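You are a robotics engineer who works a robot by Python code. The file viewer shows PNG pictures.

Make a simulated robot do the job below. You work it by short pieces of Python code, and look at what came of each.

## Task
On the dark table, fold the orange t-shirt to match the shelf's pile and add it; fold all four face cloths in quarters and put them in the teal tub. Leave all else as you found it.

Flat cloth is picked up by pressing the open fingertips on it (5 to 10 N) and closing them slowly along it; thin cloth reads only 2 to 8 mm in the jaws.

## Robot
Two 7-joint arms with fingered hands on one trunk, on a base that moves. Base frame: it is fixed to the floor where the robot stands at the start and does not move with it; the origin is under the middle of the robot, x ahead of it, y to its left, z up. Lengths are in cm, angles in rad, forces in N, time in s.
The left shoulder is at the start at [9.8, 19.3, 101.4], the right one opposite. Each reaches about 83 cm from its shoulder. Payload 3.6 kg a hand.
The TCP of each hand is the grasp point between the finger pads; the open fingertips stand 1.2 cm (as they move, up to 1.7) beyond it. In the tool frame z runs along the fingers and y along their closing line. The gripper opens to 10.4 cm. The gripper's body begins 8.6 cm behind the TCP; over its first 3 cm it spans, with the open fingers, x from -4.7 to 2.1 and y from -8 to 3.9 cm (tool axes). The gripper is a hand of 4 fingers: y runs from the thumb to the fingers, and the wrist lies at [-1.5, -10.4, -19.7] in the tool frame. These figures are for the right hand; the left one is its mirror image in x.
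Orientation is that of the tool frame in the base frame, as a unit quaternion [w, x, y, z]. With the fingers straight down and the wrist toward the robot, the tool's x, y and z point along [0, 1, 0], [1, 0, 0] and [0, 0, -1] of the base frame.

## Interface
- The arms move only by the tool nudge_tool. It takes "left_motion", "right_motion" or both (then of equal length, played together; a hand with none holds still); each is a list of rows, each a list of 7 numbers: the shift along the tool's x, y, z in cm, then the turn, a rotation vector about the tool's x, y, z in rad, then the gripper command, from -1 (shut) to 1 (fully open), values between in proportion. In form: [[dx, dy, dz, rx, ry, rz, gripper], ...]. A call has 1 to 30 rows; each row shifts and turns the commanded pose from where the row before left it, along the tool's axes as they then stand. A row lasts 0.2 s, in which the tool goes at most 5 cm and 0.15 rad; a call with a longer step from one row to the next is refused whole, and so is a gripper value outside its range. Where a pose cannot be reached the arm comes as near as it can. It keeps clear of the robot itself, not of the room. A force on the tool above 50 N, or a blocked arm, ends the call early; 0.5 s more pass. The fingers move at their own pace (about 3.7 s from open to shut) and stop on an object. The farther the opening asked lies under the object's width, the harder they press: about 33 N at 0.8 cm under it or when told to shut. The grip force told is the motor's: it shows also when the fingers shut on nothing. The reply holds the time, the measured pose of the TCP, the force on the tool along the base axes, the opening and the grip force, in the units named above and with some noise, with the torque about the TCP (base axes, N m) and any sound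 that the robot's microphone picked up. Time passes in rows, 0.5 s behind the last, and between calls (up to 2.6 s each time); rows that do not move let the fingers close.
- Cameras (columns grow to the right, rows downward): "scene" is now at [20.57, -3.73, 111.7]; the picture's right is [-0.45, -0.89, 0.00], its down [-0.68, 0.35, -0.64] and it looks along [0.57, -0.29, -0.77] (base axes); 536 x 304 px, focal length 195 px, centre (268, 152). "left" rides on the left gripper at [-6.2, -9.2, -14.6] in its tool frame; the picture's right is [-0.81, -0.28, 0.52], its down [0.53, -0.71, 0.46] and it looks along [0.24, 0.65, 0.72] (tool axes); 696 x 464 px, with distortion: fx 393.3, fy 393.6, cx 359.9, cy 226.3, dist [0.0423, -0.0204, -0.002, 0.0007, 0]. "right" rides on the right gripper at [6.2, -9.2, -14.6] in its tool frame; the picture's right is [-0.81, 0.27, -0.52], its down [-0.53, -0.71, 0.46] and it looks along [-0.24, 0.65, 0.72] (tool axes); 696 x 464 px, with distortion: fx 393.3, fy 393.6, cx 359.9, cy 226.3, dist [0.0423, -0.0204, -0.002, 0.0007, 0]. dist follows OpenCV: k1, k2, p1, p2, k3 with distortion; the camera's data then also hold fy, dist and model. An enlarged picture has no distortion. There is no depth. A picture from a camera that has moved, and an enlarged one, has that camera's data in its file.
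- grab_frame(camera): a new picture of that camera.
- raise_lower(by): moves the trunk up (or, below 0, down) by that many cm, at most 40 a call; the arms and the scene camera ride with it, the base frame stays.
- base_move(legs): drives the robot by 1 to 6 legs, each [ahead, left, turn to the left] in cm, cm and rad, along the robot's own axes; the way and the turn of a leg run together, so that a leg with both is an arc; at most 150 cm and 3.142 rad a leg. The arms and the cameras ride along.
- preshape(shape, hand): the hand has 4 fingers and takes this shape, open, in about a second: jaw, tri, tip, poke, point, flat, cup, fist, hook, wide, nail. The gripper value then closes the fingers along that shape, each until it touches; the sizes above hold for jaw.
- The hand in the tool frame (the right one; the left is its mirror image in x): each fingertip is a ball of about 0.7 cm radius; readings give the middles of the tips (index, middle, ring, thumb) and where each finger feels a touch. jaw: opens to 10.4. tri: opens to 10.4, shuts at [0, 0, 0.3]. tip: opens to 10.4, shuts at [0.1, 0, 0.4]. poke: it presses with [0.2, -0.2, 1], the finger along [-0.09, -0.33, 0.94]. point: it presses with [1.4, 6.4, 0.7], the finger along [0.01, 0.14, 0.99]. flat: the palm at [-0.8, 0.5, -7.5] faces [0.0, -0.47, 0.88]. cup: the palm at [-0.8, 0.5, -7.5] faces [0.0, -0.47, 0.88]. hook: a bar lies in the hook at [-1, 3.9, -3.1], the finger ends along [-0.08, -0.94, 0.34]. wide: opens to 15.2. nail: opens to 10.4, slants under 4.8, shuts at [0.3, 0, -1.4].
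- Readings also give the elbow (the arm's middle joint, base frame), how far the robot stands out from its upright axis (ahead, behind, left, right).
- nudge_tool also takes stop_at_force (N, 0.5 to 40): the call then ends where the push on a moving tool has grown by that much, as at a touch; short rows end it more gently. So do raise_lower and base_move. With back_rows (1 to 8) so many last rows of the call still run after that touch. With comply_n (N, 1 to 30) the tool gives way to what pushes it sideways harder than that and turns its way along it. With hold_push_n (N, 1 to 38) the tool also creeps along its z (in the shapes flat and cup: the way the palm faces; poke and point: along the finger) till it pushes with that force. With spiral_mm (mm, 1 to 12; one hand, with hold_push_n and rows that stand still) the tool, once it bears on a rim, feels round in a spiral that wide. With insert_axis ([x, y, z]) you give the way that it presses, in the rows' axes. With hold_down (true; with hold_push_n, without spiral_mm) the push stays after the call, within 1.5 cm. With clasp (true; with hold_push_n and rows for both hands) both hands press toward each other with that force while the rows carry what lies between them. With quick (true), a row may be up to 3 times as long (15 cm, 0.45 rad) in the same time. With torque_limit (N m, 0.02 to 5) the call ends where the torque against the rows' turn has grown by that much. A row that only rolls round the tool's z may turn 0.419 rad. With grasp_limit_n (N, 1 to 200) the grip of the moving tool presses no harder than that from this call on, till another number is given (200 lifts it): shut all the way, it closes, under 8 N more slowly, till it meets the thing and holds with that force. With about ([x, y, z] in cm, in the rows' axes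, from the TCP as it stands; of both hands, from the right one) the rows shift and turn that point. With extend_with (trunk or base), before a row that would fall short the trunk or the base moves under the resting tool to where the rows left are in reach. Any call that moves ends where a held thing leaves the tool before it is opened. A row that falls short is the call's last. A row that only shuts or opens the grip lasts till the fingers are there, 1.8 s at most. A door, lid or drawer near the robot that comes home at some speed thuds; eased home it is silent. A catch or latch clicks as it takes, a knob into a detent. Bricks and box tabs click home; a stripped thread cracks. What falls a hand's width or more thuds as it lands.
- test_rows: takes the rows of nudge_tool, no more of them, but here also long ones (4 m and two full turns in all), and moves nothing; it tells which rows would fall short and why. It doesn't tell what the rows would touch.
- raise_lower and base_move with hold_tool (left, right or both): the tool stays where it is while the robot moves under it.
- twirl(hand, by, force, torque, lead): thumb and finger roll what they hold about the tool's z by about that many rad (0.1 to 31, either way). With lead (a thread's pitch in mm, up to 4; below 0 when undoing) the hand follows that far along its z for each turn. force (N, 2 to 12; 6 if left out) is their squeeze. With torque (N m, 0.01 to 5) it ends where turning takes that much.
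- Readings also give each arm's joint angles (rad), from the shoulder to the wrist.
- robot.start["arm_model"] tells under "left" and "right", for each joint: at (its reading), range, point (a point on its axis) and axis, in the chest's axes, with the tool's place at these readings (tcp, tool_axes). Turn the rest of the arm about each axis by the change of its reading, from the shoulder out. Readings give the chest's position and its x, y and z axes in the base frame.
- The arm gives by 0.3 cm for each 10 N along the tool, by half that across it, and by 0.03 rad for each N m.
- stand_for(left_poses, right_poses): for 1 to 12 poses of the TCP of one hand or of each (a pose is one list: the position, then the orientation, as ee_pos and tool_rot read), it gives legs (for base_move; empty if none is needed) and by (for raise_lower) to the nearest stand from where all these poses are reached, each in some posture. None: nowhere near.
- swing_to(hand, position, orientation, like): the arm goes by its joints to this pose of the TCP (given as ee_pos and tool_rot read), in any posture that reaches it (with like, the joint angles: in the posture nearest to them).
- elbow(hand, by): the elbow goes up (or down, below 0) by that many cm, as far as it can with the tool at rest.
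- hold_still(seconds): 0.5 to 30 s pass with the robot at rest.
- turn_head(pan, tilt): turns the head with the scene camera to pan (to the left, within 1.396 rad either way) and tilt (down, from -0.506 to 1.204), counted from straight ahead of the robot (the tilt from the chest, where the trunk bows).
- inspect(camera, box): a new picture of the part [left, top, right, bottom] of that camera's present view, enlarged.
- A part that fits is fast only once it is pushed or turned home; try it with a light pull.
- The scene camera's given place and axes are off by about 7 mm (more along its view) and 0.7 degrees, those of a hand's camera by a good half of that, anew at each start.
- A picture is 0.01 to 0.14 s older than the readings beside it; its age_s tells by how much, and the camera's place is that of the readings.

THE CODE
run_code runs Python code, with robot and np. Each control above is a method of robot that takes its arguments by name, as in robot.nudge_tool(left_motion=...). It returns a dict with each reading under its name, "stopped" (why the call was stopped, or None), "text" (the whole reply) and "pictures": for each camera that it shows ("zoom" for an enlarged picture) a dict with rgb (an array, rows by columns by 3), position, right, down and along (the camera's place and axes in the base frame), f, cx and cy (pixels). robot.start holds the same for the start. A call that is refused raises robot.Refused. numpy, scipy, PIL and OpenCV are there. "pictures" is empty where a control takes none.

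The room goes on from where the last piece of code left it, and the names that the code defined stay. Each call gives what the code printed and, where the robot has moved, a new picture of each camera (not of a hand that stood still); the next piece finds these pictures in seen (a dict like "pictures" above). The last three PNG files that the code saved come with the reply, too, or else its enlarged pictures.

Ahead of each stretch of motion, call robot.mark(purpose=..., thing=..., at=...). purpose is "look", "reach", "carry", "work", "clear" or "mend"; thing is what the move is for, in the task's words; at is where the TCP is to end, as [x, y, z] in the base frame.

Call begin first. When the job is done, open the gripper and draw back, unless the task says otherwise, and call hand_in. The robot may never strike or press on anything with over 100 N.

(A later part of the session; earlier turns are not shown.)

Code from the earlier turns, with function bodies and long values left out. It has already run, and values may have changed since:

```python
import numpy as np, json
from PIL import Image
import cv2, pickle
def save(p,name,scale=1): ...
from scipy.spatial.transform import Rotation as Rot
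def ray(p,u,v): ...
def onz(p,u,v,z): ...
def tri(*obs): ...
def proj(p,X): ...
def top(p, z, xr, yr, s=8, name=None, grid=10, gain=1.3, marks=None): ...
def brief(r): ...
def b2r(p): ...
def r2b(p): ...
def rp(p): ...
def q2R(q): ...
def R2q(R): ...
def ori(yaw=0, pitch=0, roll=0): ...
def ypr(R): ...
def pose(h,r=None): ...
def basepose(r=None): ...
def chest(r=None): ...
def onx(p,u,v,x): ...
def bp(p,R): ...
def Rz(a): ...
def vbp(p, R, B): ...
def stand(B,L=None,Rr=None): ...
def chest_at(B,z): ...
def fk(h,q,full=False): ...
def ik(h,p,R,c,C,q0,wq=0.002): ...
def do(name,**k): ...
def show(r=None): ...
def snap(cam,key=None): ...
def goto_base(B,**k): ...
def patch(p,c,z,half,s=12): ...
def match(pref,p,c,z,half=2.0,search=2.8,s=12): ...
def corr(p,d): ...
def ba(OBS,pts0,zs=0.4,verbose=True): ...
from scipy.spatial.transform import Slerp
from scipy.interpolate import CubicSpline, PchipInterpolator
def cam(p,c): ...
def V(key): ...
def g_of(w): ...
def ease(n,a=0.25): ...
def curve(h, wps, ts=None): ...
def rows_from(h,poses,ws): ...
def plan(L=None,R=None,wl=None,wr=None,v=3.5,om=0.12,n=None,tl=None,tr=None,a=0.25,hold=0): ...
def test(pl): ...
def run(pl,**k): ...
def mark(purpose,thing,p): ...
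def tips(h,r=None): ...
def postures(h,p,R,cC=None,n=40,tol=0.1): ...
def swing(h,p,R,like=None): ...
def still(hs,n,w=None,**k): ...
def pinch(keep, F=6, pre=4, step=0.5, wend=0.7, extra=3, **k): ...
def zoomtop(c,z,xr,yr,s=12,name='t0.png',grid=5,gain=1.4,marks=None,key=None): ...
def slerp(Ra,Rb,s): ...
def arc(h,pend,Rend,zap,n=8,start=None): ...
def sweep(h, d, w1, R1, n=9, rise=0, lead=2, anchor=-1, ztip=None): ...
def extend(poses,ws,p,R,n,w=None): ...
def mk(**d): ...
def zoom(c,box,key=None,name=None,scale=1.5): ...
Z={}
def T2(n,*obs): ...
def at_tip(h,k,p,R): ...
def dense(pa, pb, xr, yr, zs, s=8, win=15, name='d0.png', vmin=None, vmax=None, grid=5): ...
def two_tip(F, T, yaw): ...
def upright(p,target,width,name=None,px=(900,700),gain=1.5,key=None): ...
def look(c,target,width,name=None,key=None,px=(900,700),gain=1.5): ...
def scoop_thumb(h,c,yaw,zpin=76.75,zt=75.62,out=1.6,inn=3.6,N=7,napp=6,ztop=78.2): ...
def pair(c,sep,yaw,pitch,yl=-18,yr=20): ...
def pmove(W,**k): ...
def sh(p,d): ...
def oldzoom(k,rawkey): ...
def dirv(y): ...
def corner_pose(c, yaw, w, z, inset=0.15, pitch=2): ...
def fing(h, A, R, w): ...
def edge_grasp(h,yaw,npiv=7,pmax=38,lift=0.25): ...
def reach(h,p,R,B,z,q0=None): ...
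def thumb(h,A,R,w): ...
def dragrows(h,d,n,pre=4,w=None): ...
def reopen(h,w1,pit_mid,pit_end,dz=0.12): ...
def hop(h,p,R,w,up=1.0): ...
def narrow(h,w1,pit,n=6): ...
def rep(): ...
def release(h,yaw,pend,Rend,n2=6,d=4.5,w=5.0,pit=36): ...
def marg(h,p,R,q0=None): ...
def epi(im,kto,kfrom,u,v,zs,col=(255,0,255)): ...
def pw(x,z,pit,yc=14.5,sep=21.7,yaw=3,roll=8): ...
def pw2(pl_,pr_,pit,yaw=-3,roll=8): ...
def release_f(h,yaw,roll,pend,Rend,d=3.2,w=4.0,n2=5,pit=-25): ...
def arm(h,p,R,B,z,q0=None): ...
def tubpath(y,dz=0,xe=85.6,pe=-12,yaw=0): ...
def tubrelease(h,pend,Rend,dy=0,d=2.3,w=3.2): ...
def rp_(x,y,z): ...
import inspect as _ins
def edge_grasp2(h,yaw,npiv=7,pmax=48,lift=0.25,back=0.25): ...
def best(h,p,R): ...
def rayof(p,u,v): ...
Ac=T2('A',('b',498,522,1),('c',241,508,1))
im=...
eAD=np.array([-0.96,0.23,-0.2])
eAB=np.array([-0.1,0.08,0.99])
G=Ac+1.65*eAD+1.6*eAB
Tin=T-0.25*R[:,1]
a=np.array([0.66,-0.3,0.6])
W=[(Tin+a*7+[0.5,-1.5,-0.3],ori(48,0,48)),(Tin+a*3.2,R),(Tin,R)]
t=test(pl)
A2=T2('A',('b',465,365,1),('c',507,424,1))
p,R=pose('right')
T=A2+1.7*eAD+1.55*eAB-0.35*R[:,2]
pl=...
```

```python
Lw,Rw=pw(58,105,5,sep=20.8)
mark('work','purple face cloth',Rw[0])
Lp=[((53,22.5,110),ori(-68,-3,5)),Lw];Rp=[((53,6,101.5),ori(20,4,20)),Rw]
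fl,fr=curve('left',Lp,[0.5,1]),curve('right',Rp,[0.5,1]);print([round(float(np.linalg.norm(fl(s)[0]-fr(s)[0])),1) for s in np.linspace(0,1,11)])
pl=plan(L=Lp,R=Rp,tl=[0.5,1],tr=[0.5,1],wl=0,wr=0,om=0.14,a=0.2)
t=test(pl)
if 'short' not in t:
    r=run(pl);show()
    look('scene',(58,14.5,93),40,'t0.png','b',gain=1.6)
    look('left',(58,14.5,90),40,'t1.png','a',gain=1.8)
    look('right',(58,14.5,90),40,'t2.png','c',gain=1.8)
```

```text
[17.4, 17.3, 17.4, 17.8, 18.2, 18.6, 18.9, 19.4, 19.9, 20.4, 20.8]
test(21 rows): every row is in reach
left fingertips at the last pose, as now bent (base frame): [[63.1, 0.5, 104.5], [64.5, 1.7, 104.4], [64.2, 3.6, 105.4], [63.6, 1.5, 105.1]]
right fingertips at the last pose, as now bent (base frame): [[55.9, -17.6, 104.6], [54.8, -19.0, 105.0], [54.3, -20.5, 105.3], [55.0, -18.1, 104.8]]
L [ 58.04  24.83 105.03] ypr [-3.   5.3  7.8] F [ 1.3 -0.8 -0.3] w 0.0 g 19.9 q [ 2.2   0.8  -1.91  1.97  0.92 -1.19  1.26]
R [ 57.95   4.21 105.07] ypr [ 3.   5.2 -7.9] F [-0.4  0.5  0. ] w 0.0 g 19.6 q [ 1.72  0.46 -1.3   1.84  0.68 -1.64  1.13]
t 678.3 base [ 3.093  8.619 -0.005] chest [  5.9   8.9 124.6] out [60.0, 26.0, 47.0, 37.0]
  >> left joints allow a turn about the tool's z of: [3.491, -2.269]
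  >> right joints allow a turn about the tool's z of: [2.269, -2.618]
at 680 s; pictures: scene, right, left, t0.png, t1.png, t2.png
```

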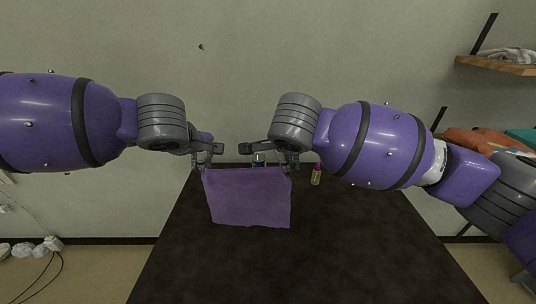

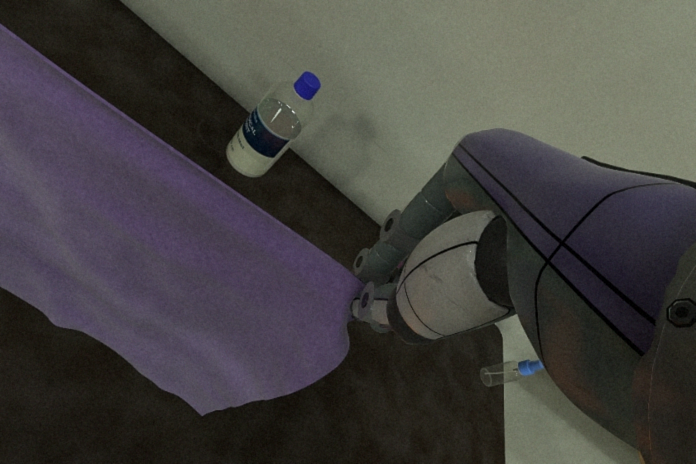

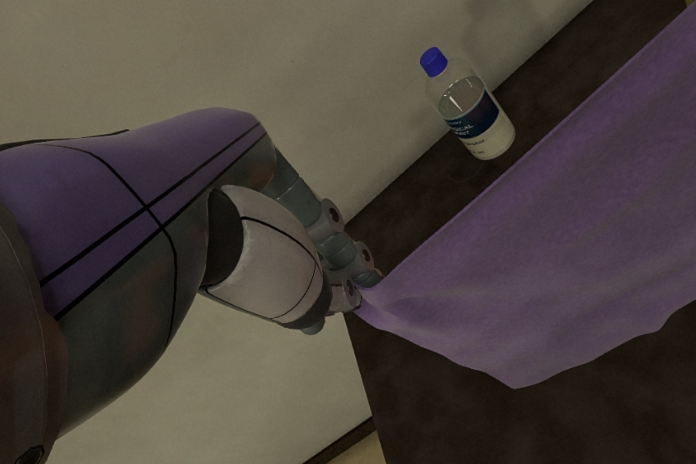

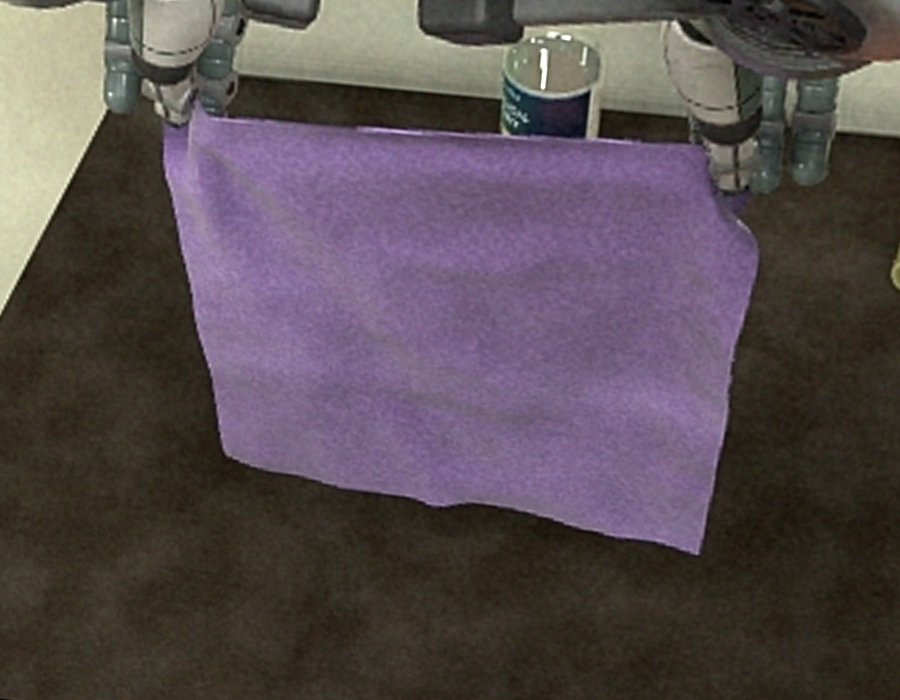

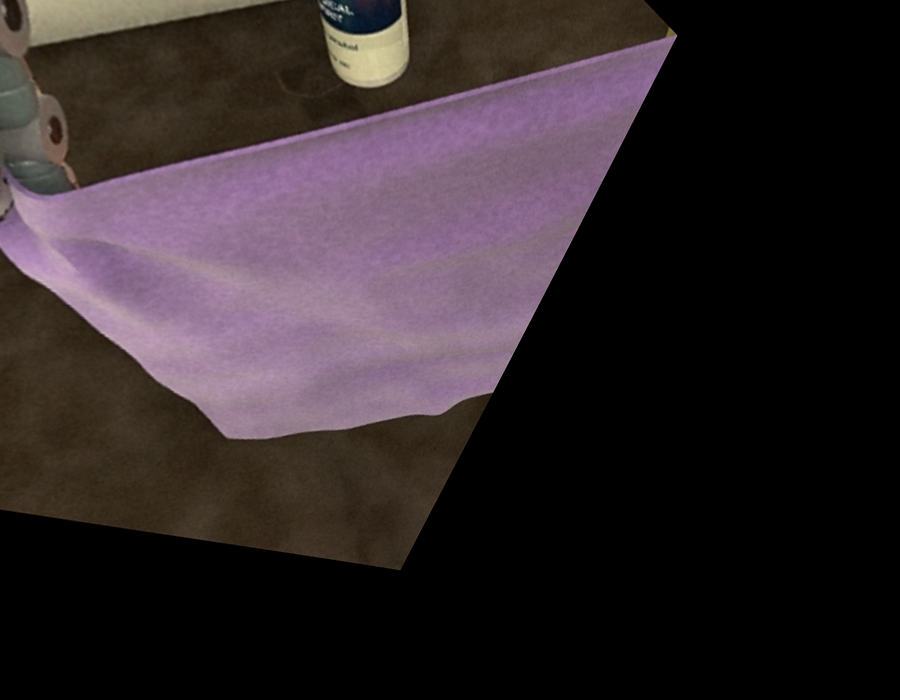

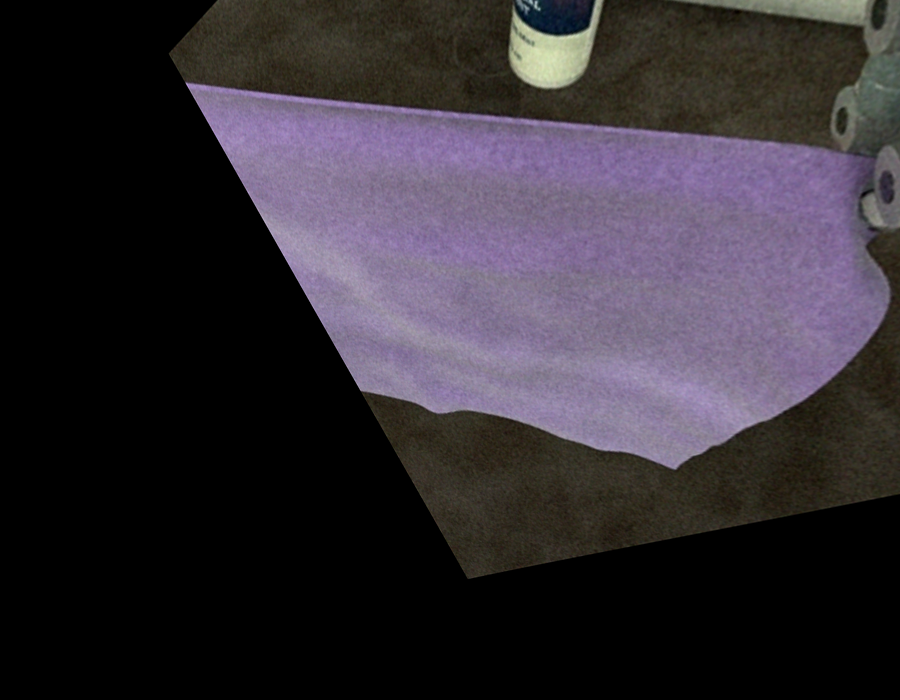

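```python
Cc=T2('C',('b',228,456,1),('a',228,438,1));Dc=T2('D',('b',700,553,1),('c',676,469,1));T2('mid',('b',437,506,1),('a',438,414,1),('c',438,412,1))
print(np.linalg.norm(Cc-Dc),np.linalg.norm(Cc-pose('left')[0]),np.linalg.norm(Dc-pose('right')[0]))
look('scene',(58,14.5,84),30,'t0.png','b',gain=1.7)
look('right',(58,4,104),9,'t2.png','c2',gain=2.0)
look('left',(58,25,104),9,'t1.png','a2',gain=2.0)
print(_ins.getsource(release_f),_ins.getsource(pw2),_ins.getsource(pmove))
```

```text
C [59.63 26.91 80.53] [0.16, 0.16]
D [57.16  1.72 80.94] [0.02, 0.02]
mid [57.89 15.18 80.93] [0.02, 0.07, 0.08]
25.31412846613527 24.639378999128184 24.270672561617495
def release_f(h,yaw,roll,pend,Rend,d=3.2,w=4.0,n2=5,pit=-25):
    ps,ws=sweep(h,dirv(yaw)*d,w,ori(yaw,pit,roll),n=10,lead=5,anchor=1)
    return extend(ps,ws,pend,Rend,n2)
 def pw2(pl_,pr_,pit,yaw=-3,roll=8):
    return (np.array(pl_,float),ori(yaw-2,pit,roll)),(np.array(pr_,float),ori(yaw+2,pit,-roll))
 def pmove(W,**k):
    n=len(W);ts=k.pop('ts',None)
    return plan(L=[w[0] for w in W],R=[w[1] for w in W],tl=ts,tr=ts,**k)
at 680 s; pictures: t0.png, t2.png, t1.png
```

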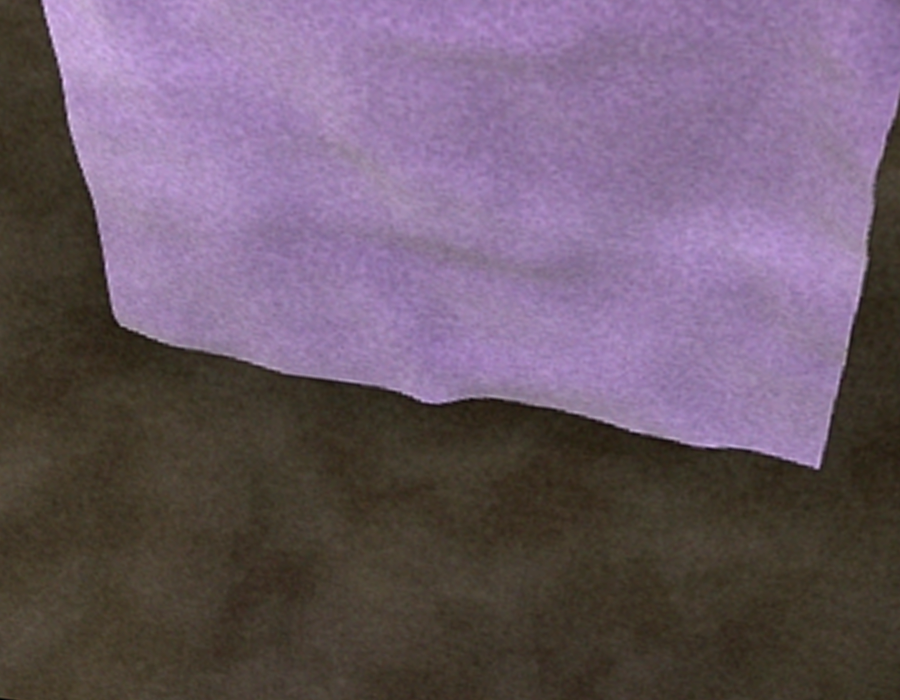

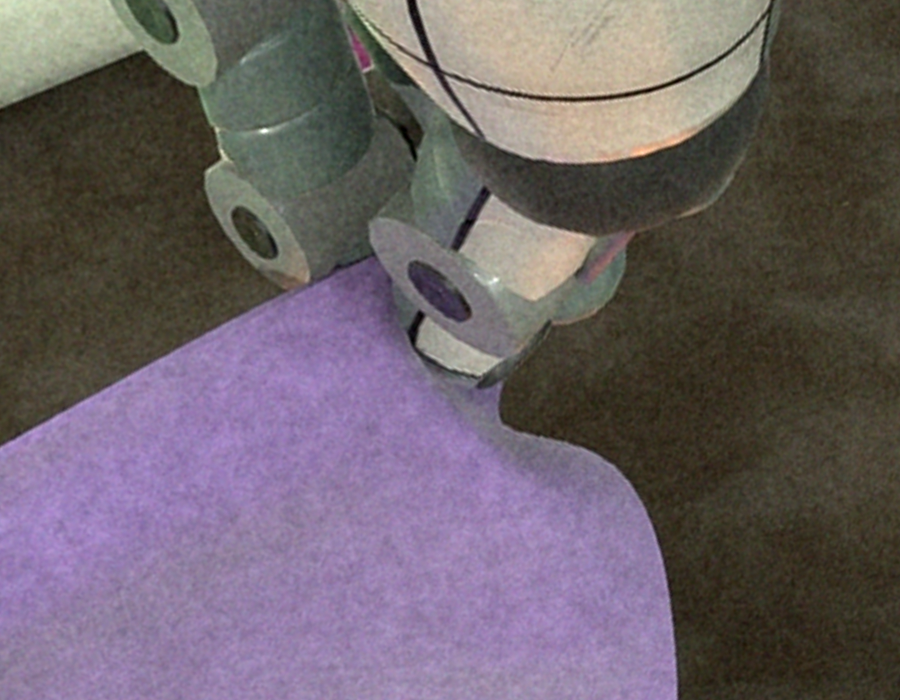

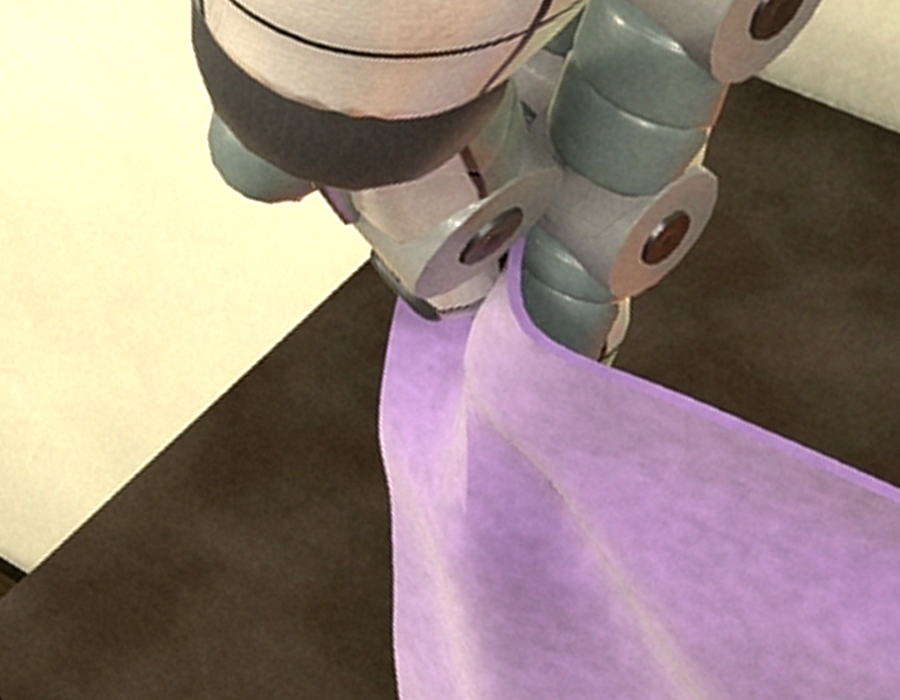

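```python
sep=20.8
W=[pw(59.5,101.5,6,sep=sep),pw(55,96.8,12,sep=sep),pw(48,90.3,16,sep=sep),pw(41,84.8,10,sep=sep)]
mark('work','purple face cloth',W[-1][1][0])
pl=pmove(W,wl=0,wr=0,v=2.2)
t=test(pl)
if 'short' not in t:
    r=run(pl);show()
    zoomtop('scene',75.2,(36,66),(-4,32),s=22,name='t0.png',grid=5,gain=1.6)
    zoomtop('left',75.2,(40,66),(8,34),s=28,name='t1.png',grid=2,gain=1.8)
    zoomtop('right',75.2,(40,66),(-4,22),s=28,name='t2.png',grid=2,gain=1.8)
```

```text
test(19 rows): every row is in reach
left fingertips at the last pose, as now bent (base frame): [[47.3, 7.0, 84.3], [48.7, 8.1, 84.3], [48.4, 10.1, 85.2], [47.8, 8.1, 84.9]]
right fingertips at the last pose, as now bent (base frame): [[40.3, -11.4, 84.3], [38.9, -12.7, 84.7], [38.5, -14.2, 85.1], [39.4, -11.8, 84.6]]
L [40.96 24.92 84.8 ] ypr [-2.9 10.1  7.9] F [ 1.3 -1.5 -0.3] w 0.0 g 19.8 q [ 1.6   0.87 -2.14  2.33 -0.02 -1.47  1.81]
R [40.93  4.02 84.76] ypr [ 3.1  9.8 -8. ] F [-0.2  1.2  0. ] w 0.0 g 20.0 q [ 1.24  0.55 -1.71  2.2  -0.02 -1.72  1.56]
t 684.2 base [ 3.093  8.619 -0.005] chest [  6.    8.9 124.6] out [42.0, 26.0, 49.0, 39.0]
  >> left joints allow a turn about the tool's z of: [1.222, -0.698]
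  >> right joints allow a turn about the tool's z of: [1.047, -1.571]
at 684 s; pictures: scene, right, left, t0.png, t1.png, t2.png
```

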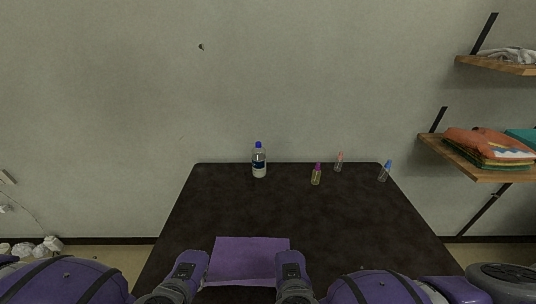

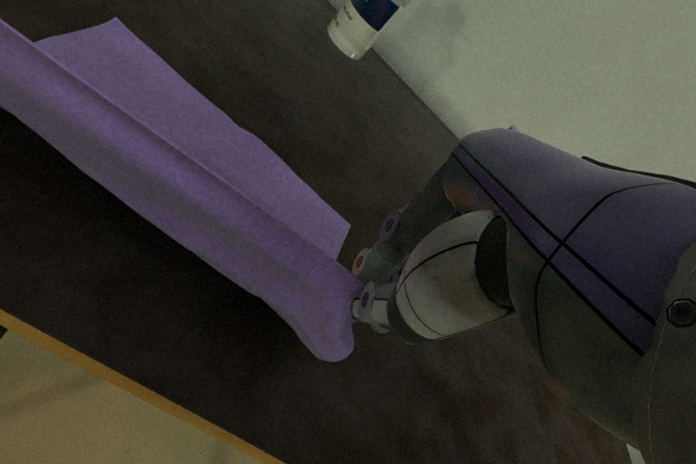

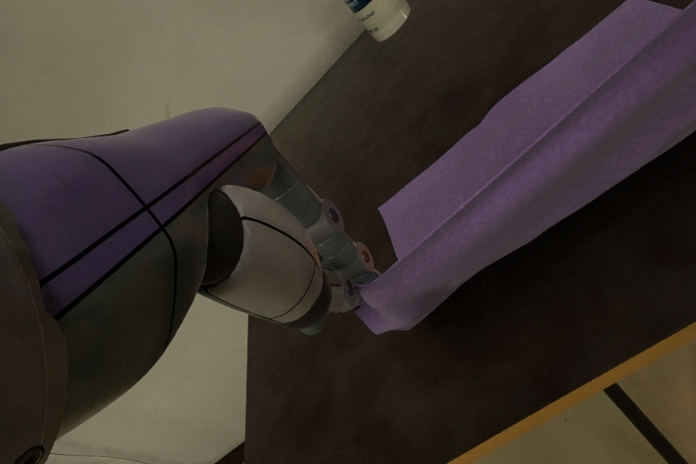

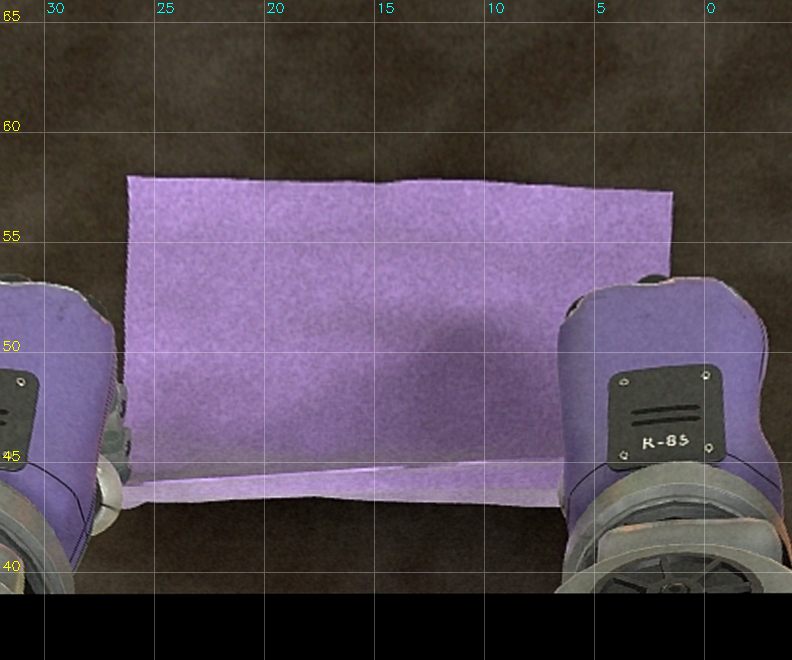

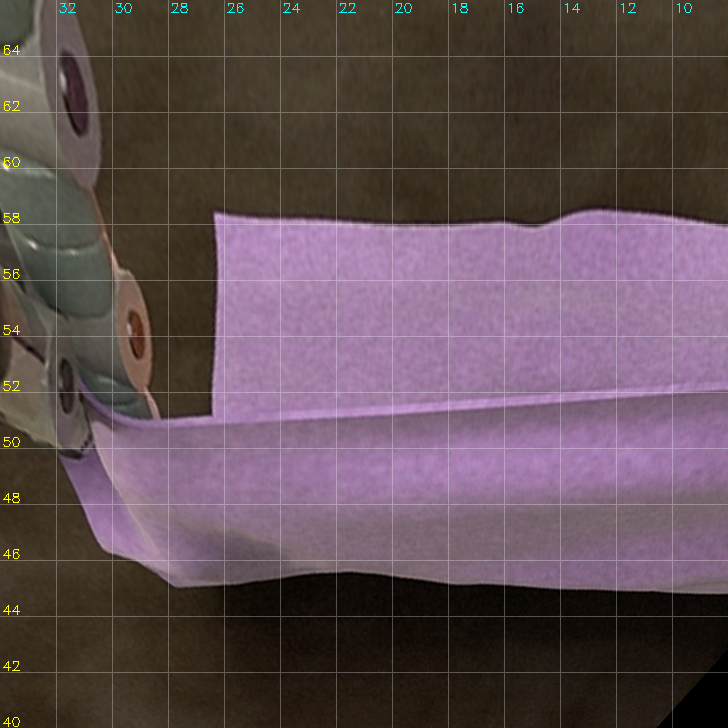

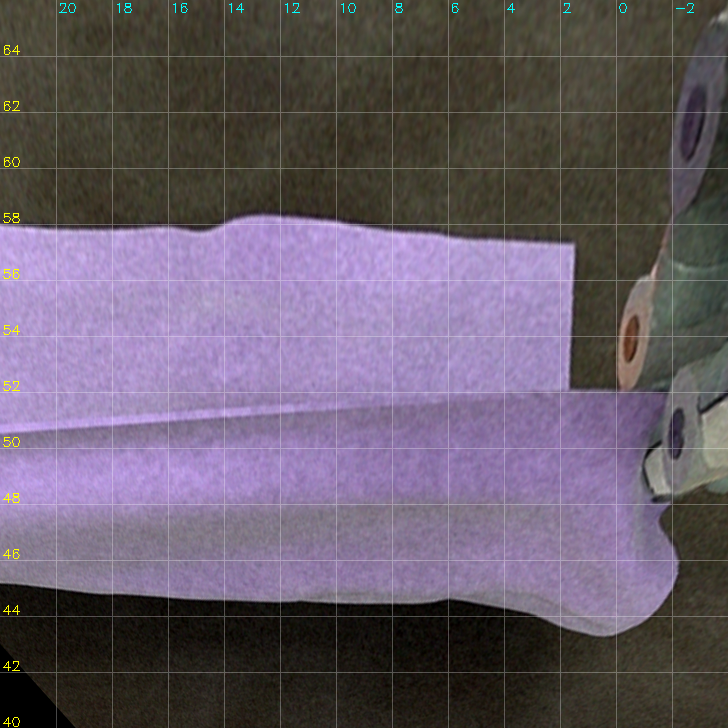

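```python
W=[pw2((46.3,24.7,84.8),(46,3.9,84.8),-3,yaw=0),pw2((51.8,24.5,82.8),(51.3,3.7,82.8),-14,yaw=-1),pw2((55.3,24.4,79.5),(54.7,3.6,79.5),-22,yaw=-2),pw2((56.6,24.35,77.2),(55.9,3.55,77.2),-25,yaw=-2)]
mark('work','purple face cloth',W[-1][1][0])
pl=pmove(W,wl=0,wr=0,v=2.0)
t=test(pl)
if 'short' not in t:
    r=run(pl);show();rep()
    zoomtop('scene',75.5,(38,66),(-4,32),s=22,name='t0.png',grid=5,gain=1.6)
    look('left',(55,22,76),14,'t1.png','a',gain=1.8)
    look('right',(55,6,76),14,'t2.png','c',gain=1.8)
```

```text
test(13 rows): every row is in reach
left fingertips at the last pose, as now bent (base frame): [[61.2, 0.7, 76.6], [62.6, 1.9, 76.1], [62.9, 3.6, 77.5], [62.1, 1.6, 77.1]]
right fingertips at the last pose, as now bent (base frame): [[53.6, -17.4, 76.5], [52.5, -18.8, 77.3], [52.2, -20.4, 77.5], [53.0, -18.0, 77.1]]
L [56.54 24.25 77.13] ypr [ -3.9 -25.3   8.1] F [ 1.1 -1.3 -0.3] w 0.0 g 19.9 q [ 1.66  0.42 -1.96  1.14  1.26 -0.95  0.8 ]
R [55.93  3.48 77.25] ypr [ -0.2 -25.   -8.1] F [-0.2  1.8 -0.7] w 0.0 g 19.6 q [ 1.4   0.21 -1.43  1.03  0.85 -1.27  0.84]
t 687.3 base [ 3.093  8.619 -0.005] chest [  6.    8.9 124.5] out [62.0, 26.0, 37.0, 30.0]
  >> left joints allow a turn about the tool's z of: [0.873, -0.698]
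  >> right joints allow a turn about the tool's z of: [0.698, -1.047]
['left_ft_torque: [0.11, 0.1, 0.01]', 'right_ft_torque: [-0.12, 0.05, 0.01]']
[[56.41, 23.58, 76.79], [57.29, 25.35, 76.09], [56.85, 24.81, 77.1]] [[56.32, 4.22, 76.43], [55.76, 2.4, 77.26], [55.87, 3.45, 77.07]]
at 687 s; pictures: scene, right, left, t0.png, t1.png, t2.png
```

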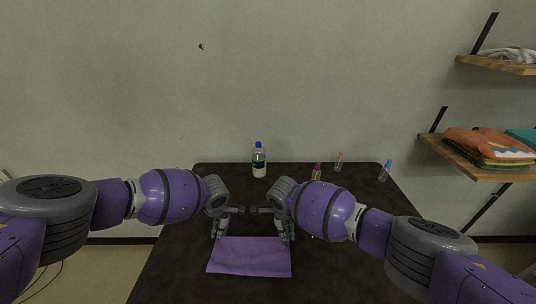

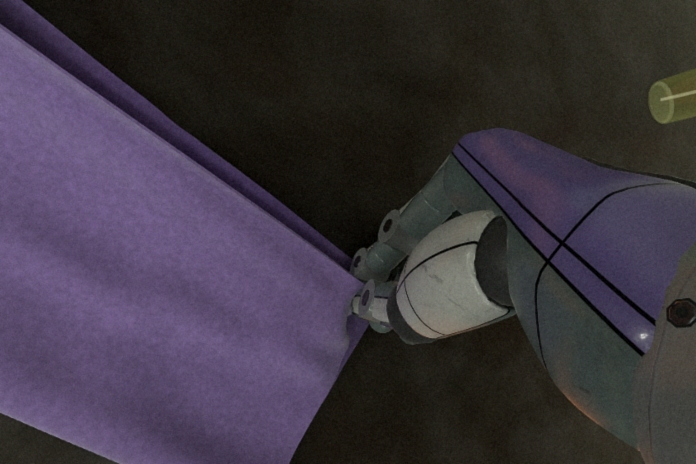

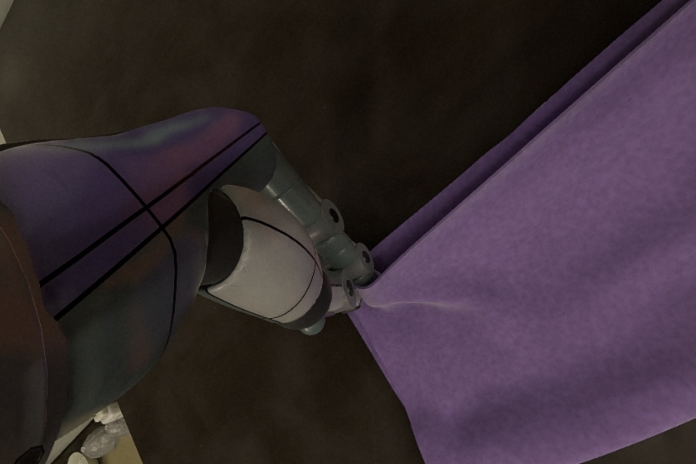

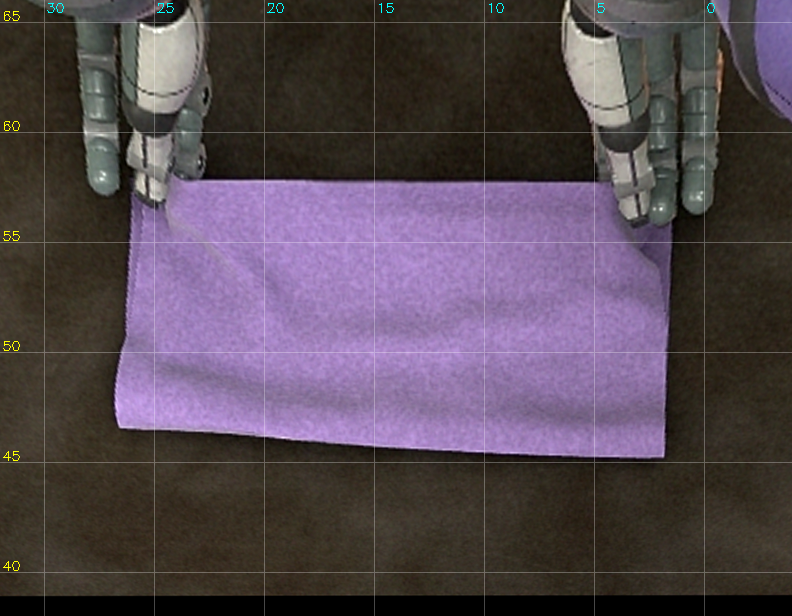

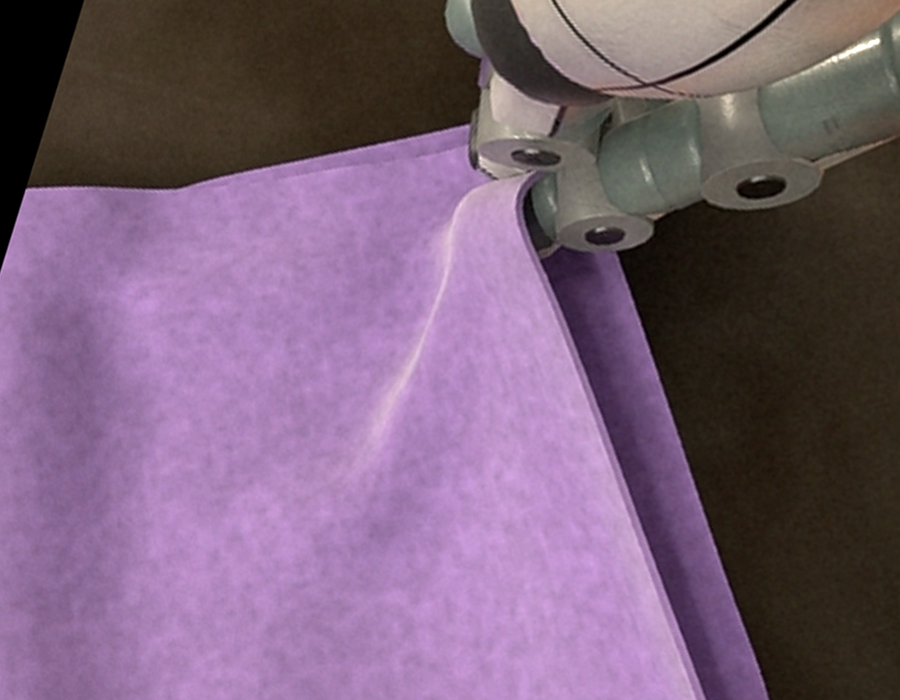

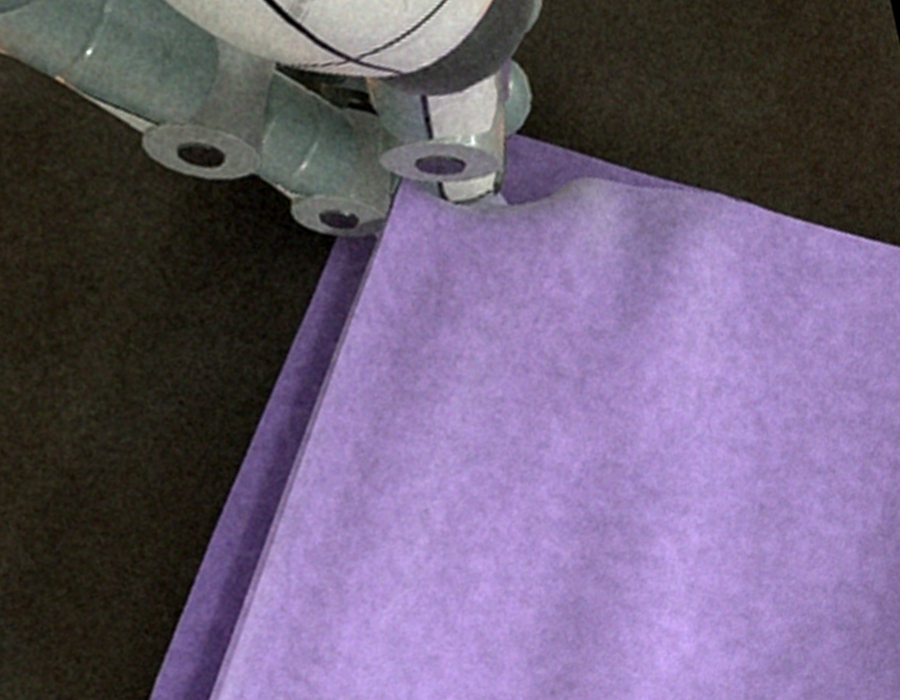

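```python
mark('clear','purple face cloth',(53,10,85))
def relf(h,yaw,roll,d=3.4,w=4.0,pit=-25,pre=(0.5,0,0)):
    p0,Ra=pose(h);w0=0.3;dd=dirv(yaw)*d;a0=p0+Ra@[0,w0/2+0.7,0.3];poses=[];ws=[];n=10;lead=5;R1=ori(yaw,pit,roll)
    for i in range(1,n+1):
        w_=min(w,w0+0.55*i);wa=min(w,w0+0.55*max(0,i-0.5));s=max(0,(i-lead)/(n-lead));R=slerp(Ra,R1,s)
        a=a0+dd*s+np.array(pre)*min(1,i/2);poses.append((a-R@[0,(wa/2+0.7),0.3],R));ws.append(w_)
    return poses,ws
pl_,wl_=relf('left',0,8);pr_,wr_=relf('right',0,-8)
def tail(ps,ws,W,n,w=None):
    p0,Ra=ps[-1];P_=[p0]+[np.array(x[0],float) for x in W];Rs=[Ra]+[x[1] for x in W]
    d=[max(np.linalg.norm(P_[i+1]-P_[i]),25*Rot.from_matrix(Rs[i].T@Rs[i+1]).magnitude(),1e-3) for i in range(len(W))];ts=np.r_[0,np.cumsum(d)/sum(d)];ts[-1]=1
    cs=PchipInterpolator(ts,np.array(P_),axis=0);sl=Slerp(ts,Rot.from_matrix(np.array(Rs)))
    for s in ease(n,0.2): ps.append((cs(s),sl(float(np.clip(s,0,1))).as_matrix()));ws.append(ws[-1] if w is None else w)
    return ps,ws
tail(pl_,wl_,[((58.5,25,81),ori(0,-18,6)),((54,34,96),ori(-10,10,-5))],14)
tail(pr_,wr_,[((58,4,81),ori(8,-18,-6)),((52.5,11.5,84),ori(78,-2,0))],14,w=5.3)
pl=mk(left=(pl_,wl_),right=(pr_,wr_));t=test(pl)
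print(np.abs(np.array(pl['right'][0])[:,3:6]).max(),np.linalg.norm(np.array(pl['right'][0])[:,3:6],axis=1).max())
if 'short' not in t:
    r=run(pl);show()
    zoomtop('scene',75.5,(38,66),(-4,32),s=22,name='t0.png',grid=5,gain=1.6)
    zoomtop('right',75.5,(40,64),(-2,30),s=24,name='t2.png',grid=2,gain=1.8)
```

```text
test(24 rows): every row is in reach
left fingertips at the last pose, as now bent (base frame): [[62.6, 10.6, 95.7], [64.4, 11.4, 95.3], [64.4, 13.5, 95.7], [63.5, 11.6, 96.0]]
right fingertips at the last pose, as now bent (base frame): [[52.7, -8.1, 83.4], [53.8, -9.9, 83.7], [55.2, -10.7, 83.8], [53.0, -9.1, 83.8]]
0.11719789733448026 0.12159574141720515
L [53.98 34.1  95.97] ypr [-10.3   9.9  -5.1] F [ 1.1 -0.2 -0.4] w 3.69 g 0.0 q [ 1.91  1.27 -1.9   2.03  0.73 -0.62  1.06]
R [52.48 11.5  83.95] ypr [77.8 -2.  -0. ] F [ 0.2 -0.3 -0.1] w 5.15 g 0.1 q [ 1.41  0.41 -1.41  1.39  1.4  -0.88 -0.51]
t 692.6 base [ 3.093  8.619 -0.005] chest [  5.9   8.9 124.6] out [57.0, 26.0, 55.0, 36.0]
  >> left joints allow a turn about the tool's z of: [0.175, -2.443]
  >> right joints allow a turn about the tool's z of: [3.142, -1.047]
at 693 s; pictures: scene, right, left, t0.png, t2.png
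```

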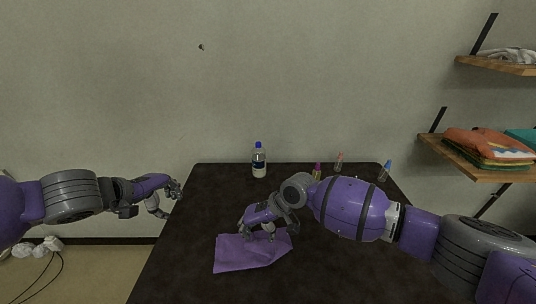

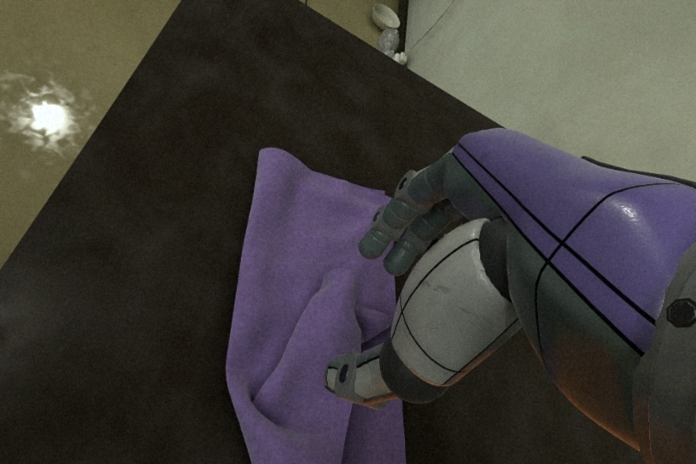

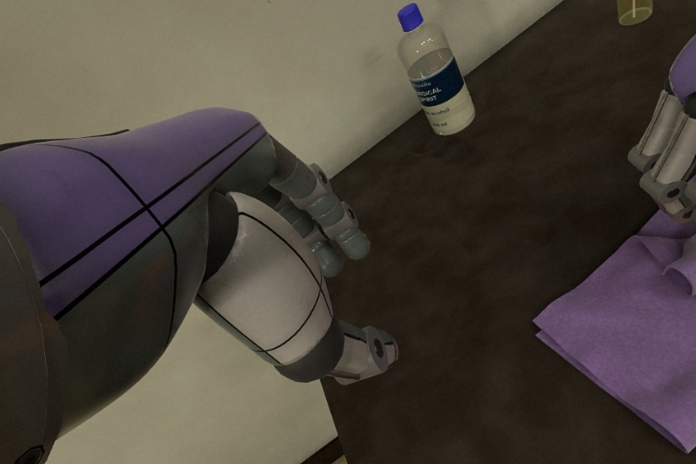

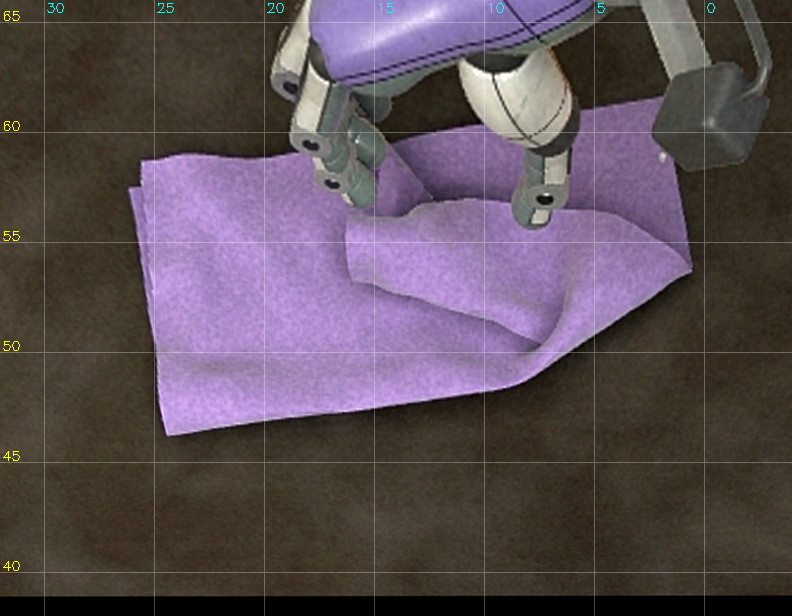

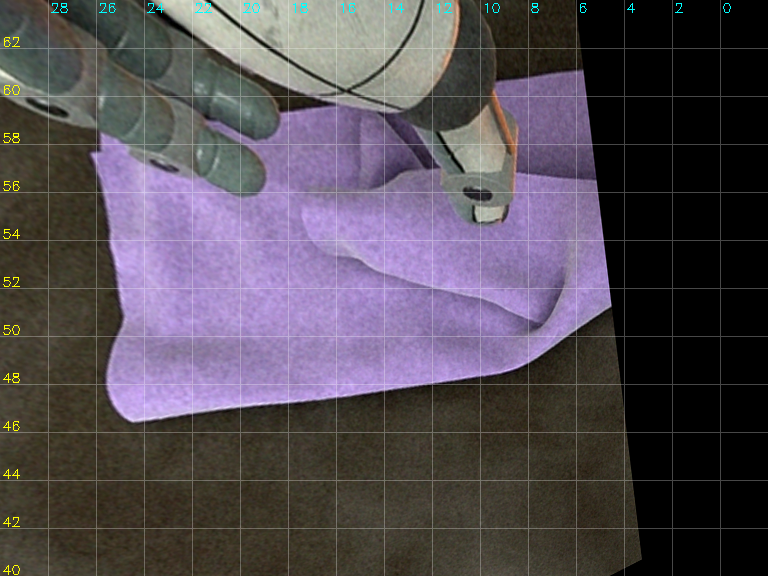

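```python
look('right',(54,12,76),18,'t2.png','c',gain=1.9)
look('left',(54,15,76),16,'t1.png','a',gain=1.9)
look('scene',(54,10,76),22,'t0.png','b',gain=1.7)
```

```text
at 693 s; pictures: t2.png, t1.png, t0.png
```

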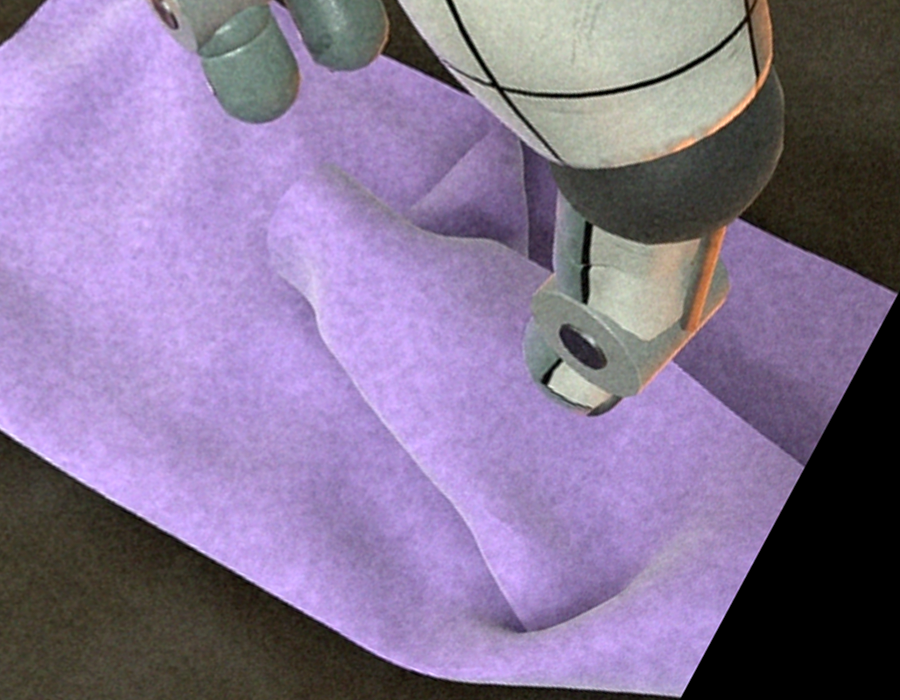

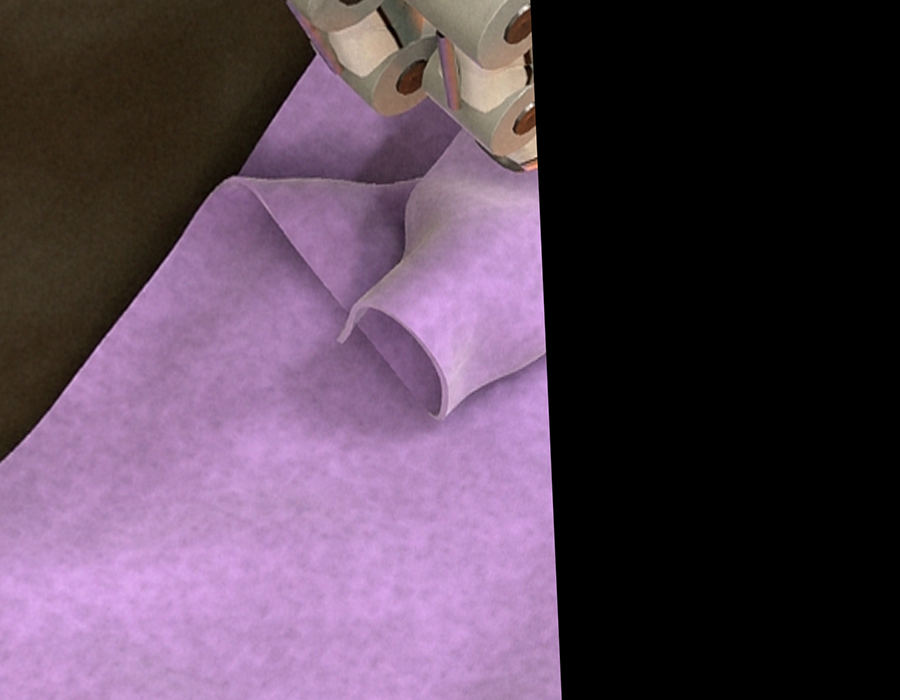

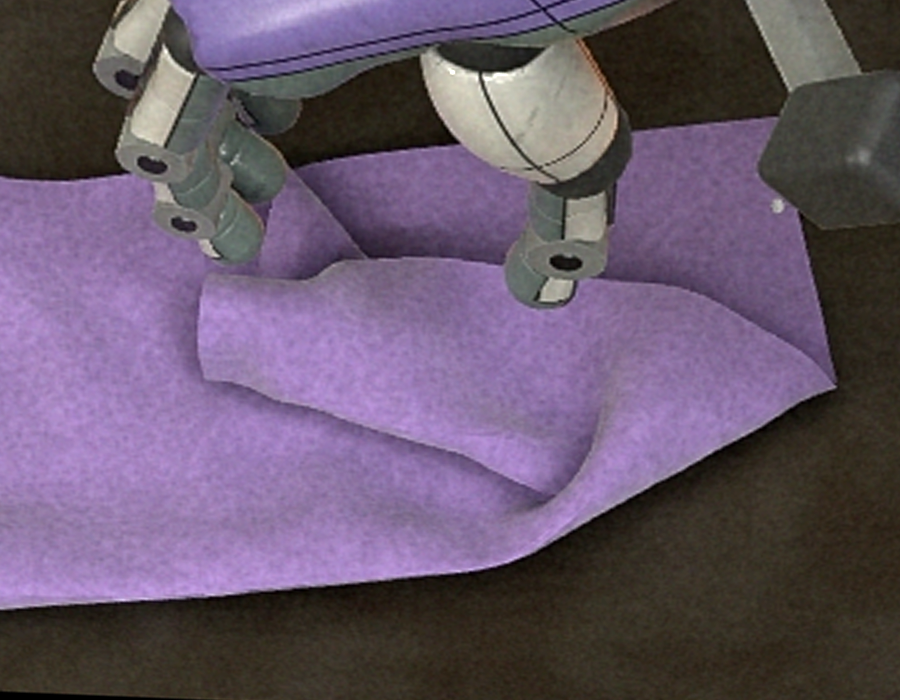

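```python
im=Z['b']['rgb'].copy()
for (u,v),col in (((340,342),(255,0,0)),((368,307),(0,255,0)),((425,345),(0,255,255)),((440,417),(255,255,0)),((405,260),(255,0,255)),((235,178),(255,255,255))):
    im=epi(im,'b','a',u,v,np.arange(75,79.1,0.5),col)
Image.fromarray(cv2.resize(im[130:450,120:440],(900,900))).save('t0.png')
im=Z['c']['rgb'].copy()
for (u,v),col in (((340,342),(255,0,0)),((368,307),(0,255,0)),((425,345),(0,255,255)),((440,417),(255,255,0)),((405,260),(255,0,255))):
    im=epi(im,'c','a',u,v,np.arange(75,79.1,0.5),col)
Image.fromarray(cv2.resize(im[80:400,180:500],(900,900))).save('t1.png')
```

```text
at 693 s; pictures: t0.png, t1.png
```

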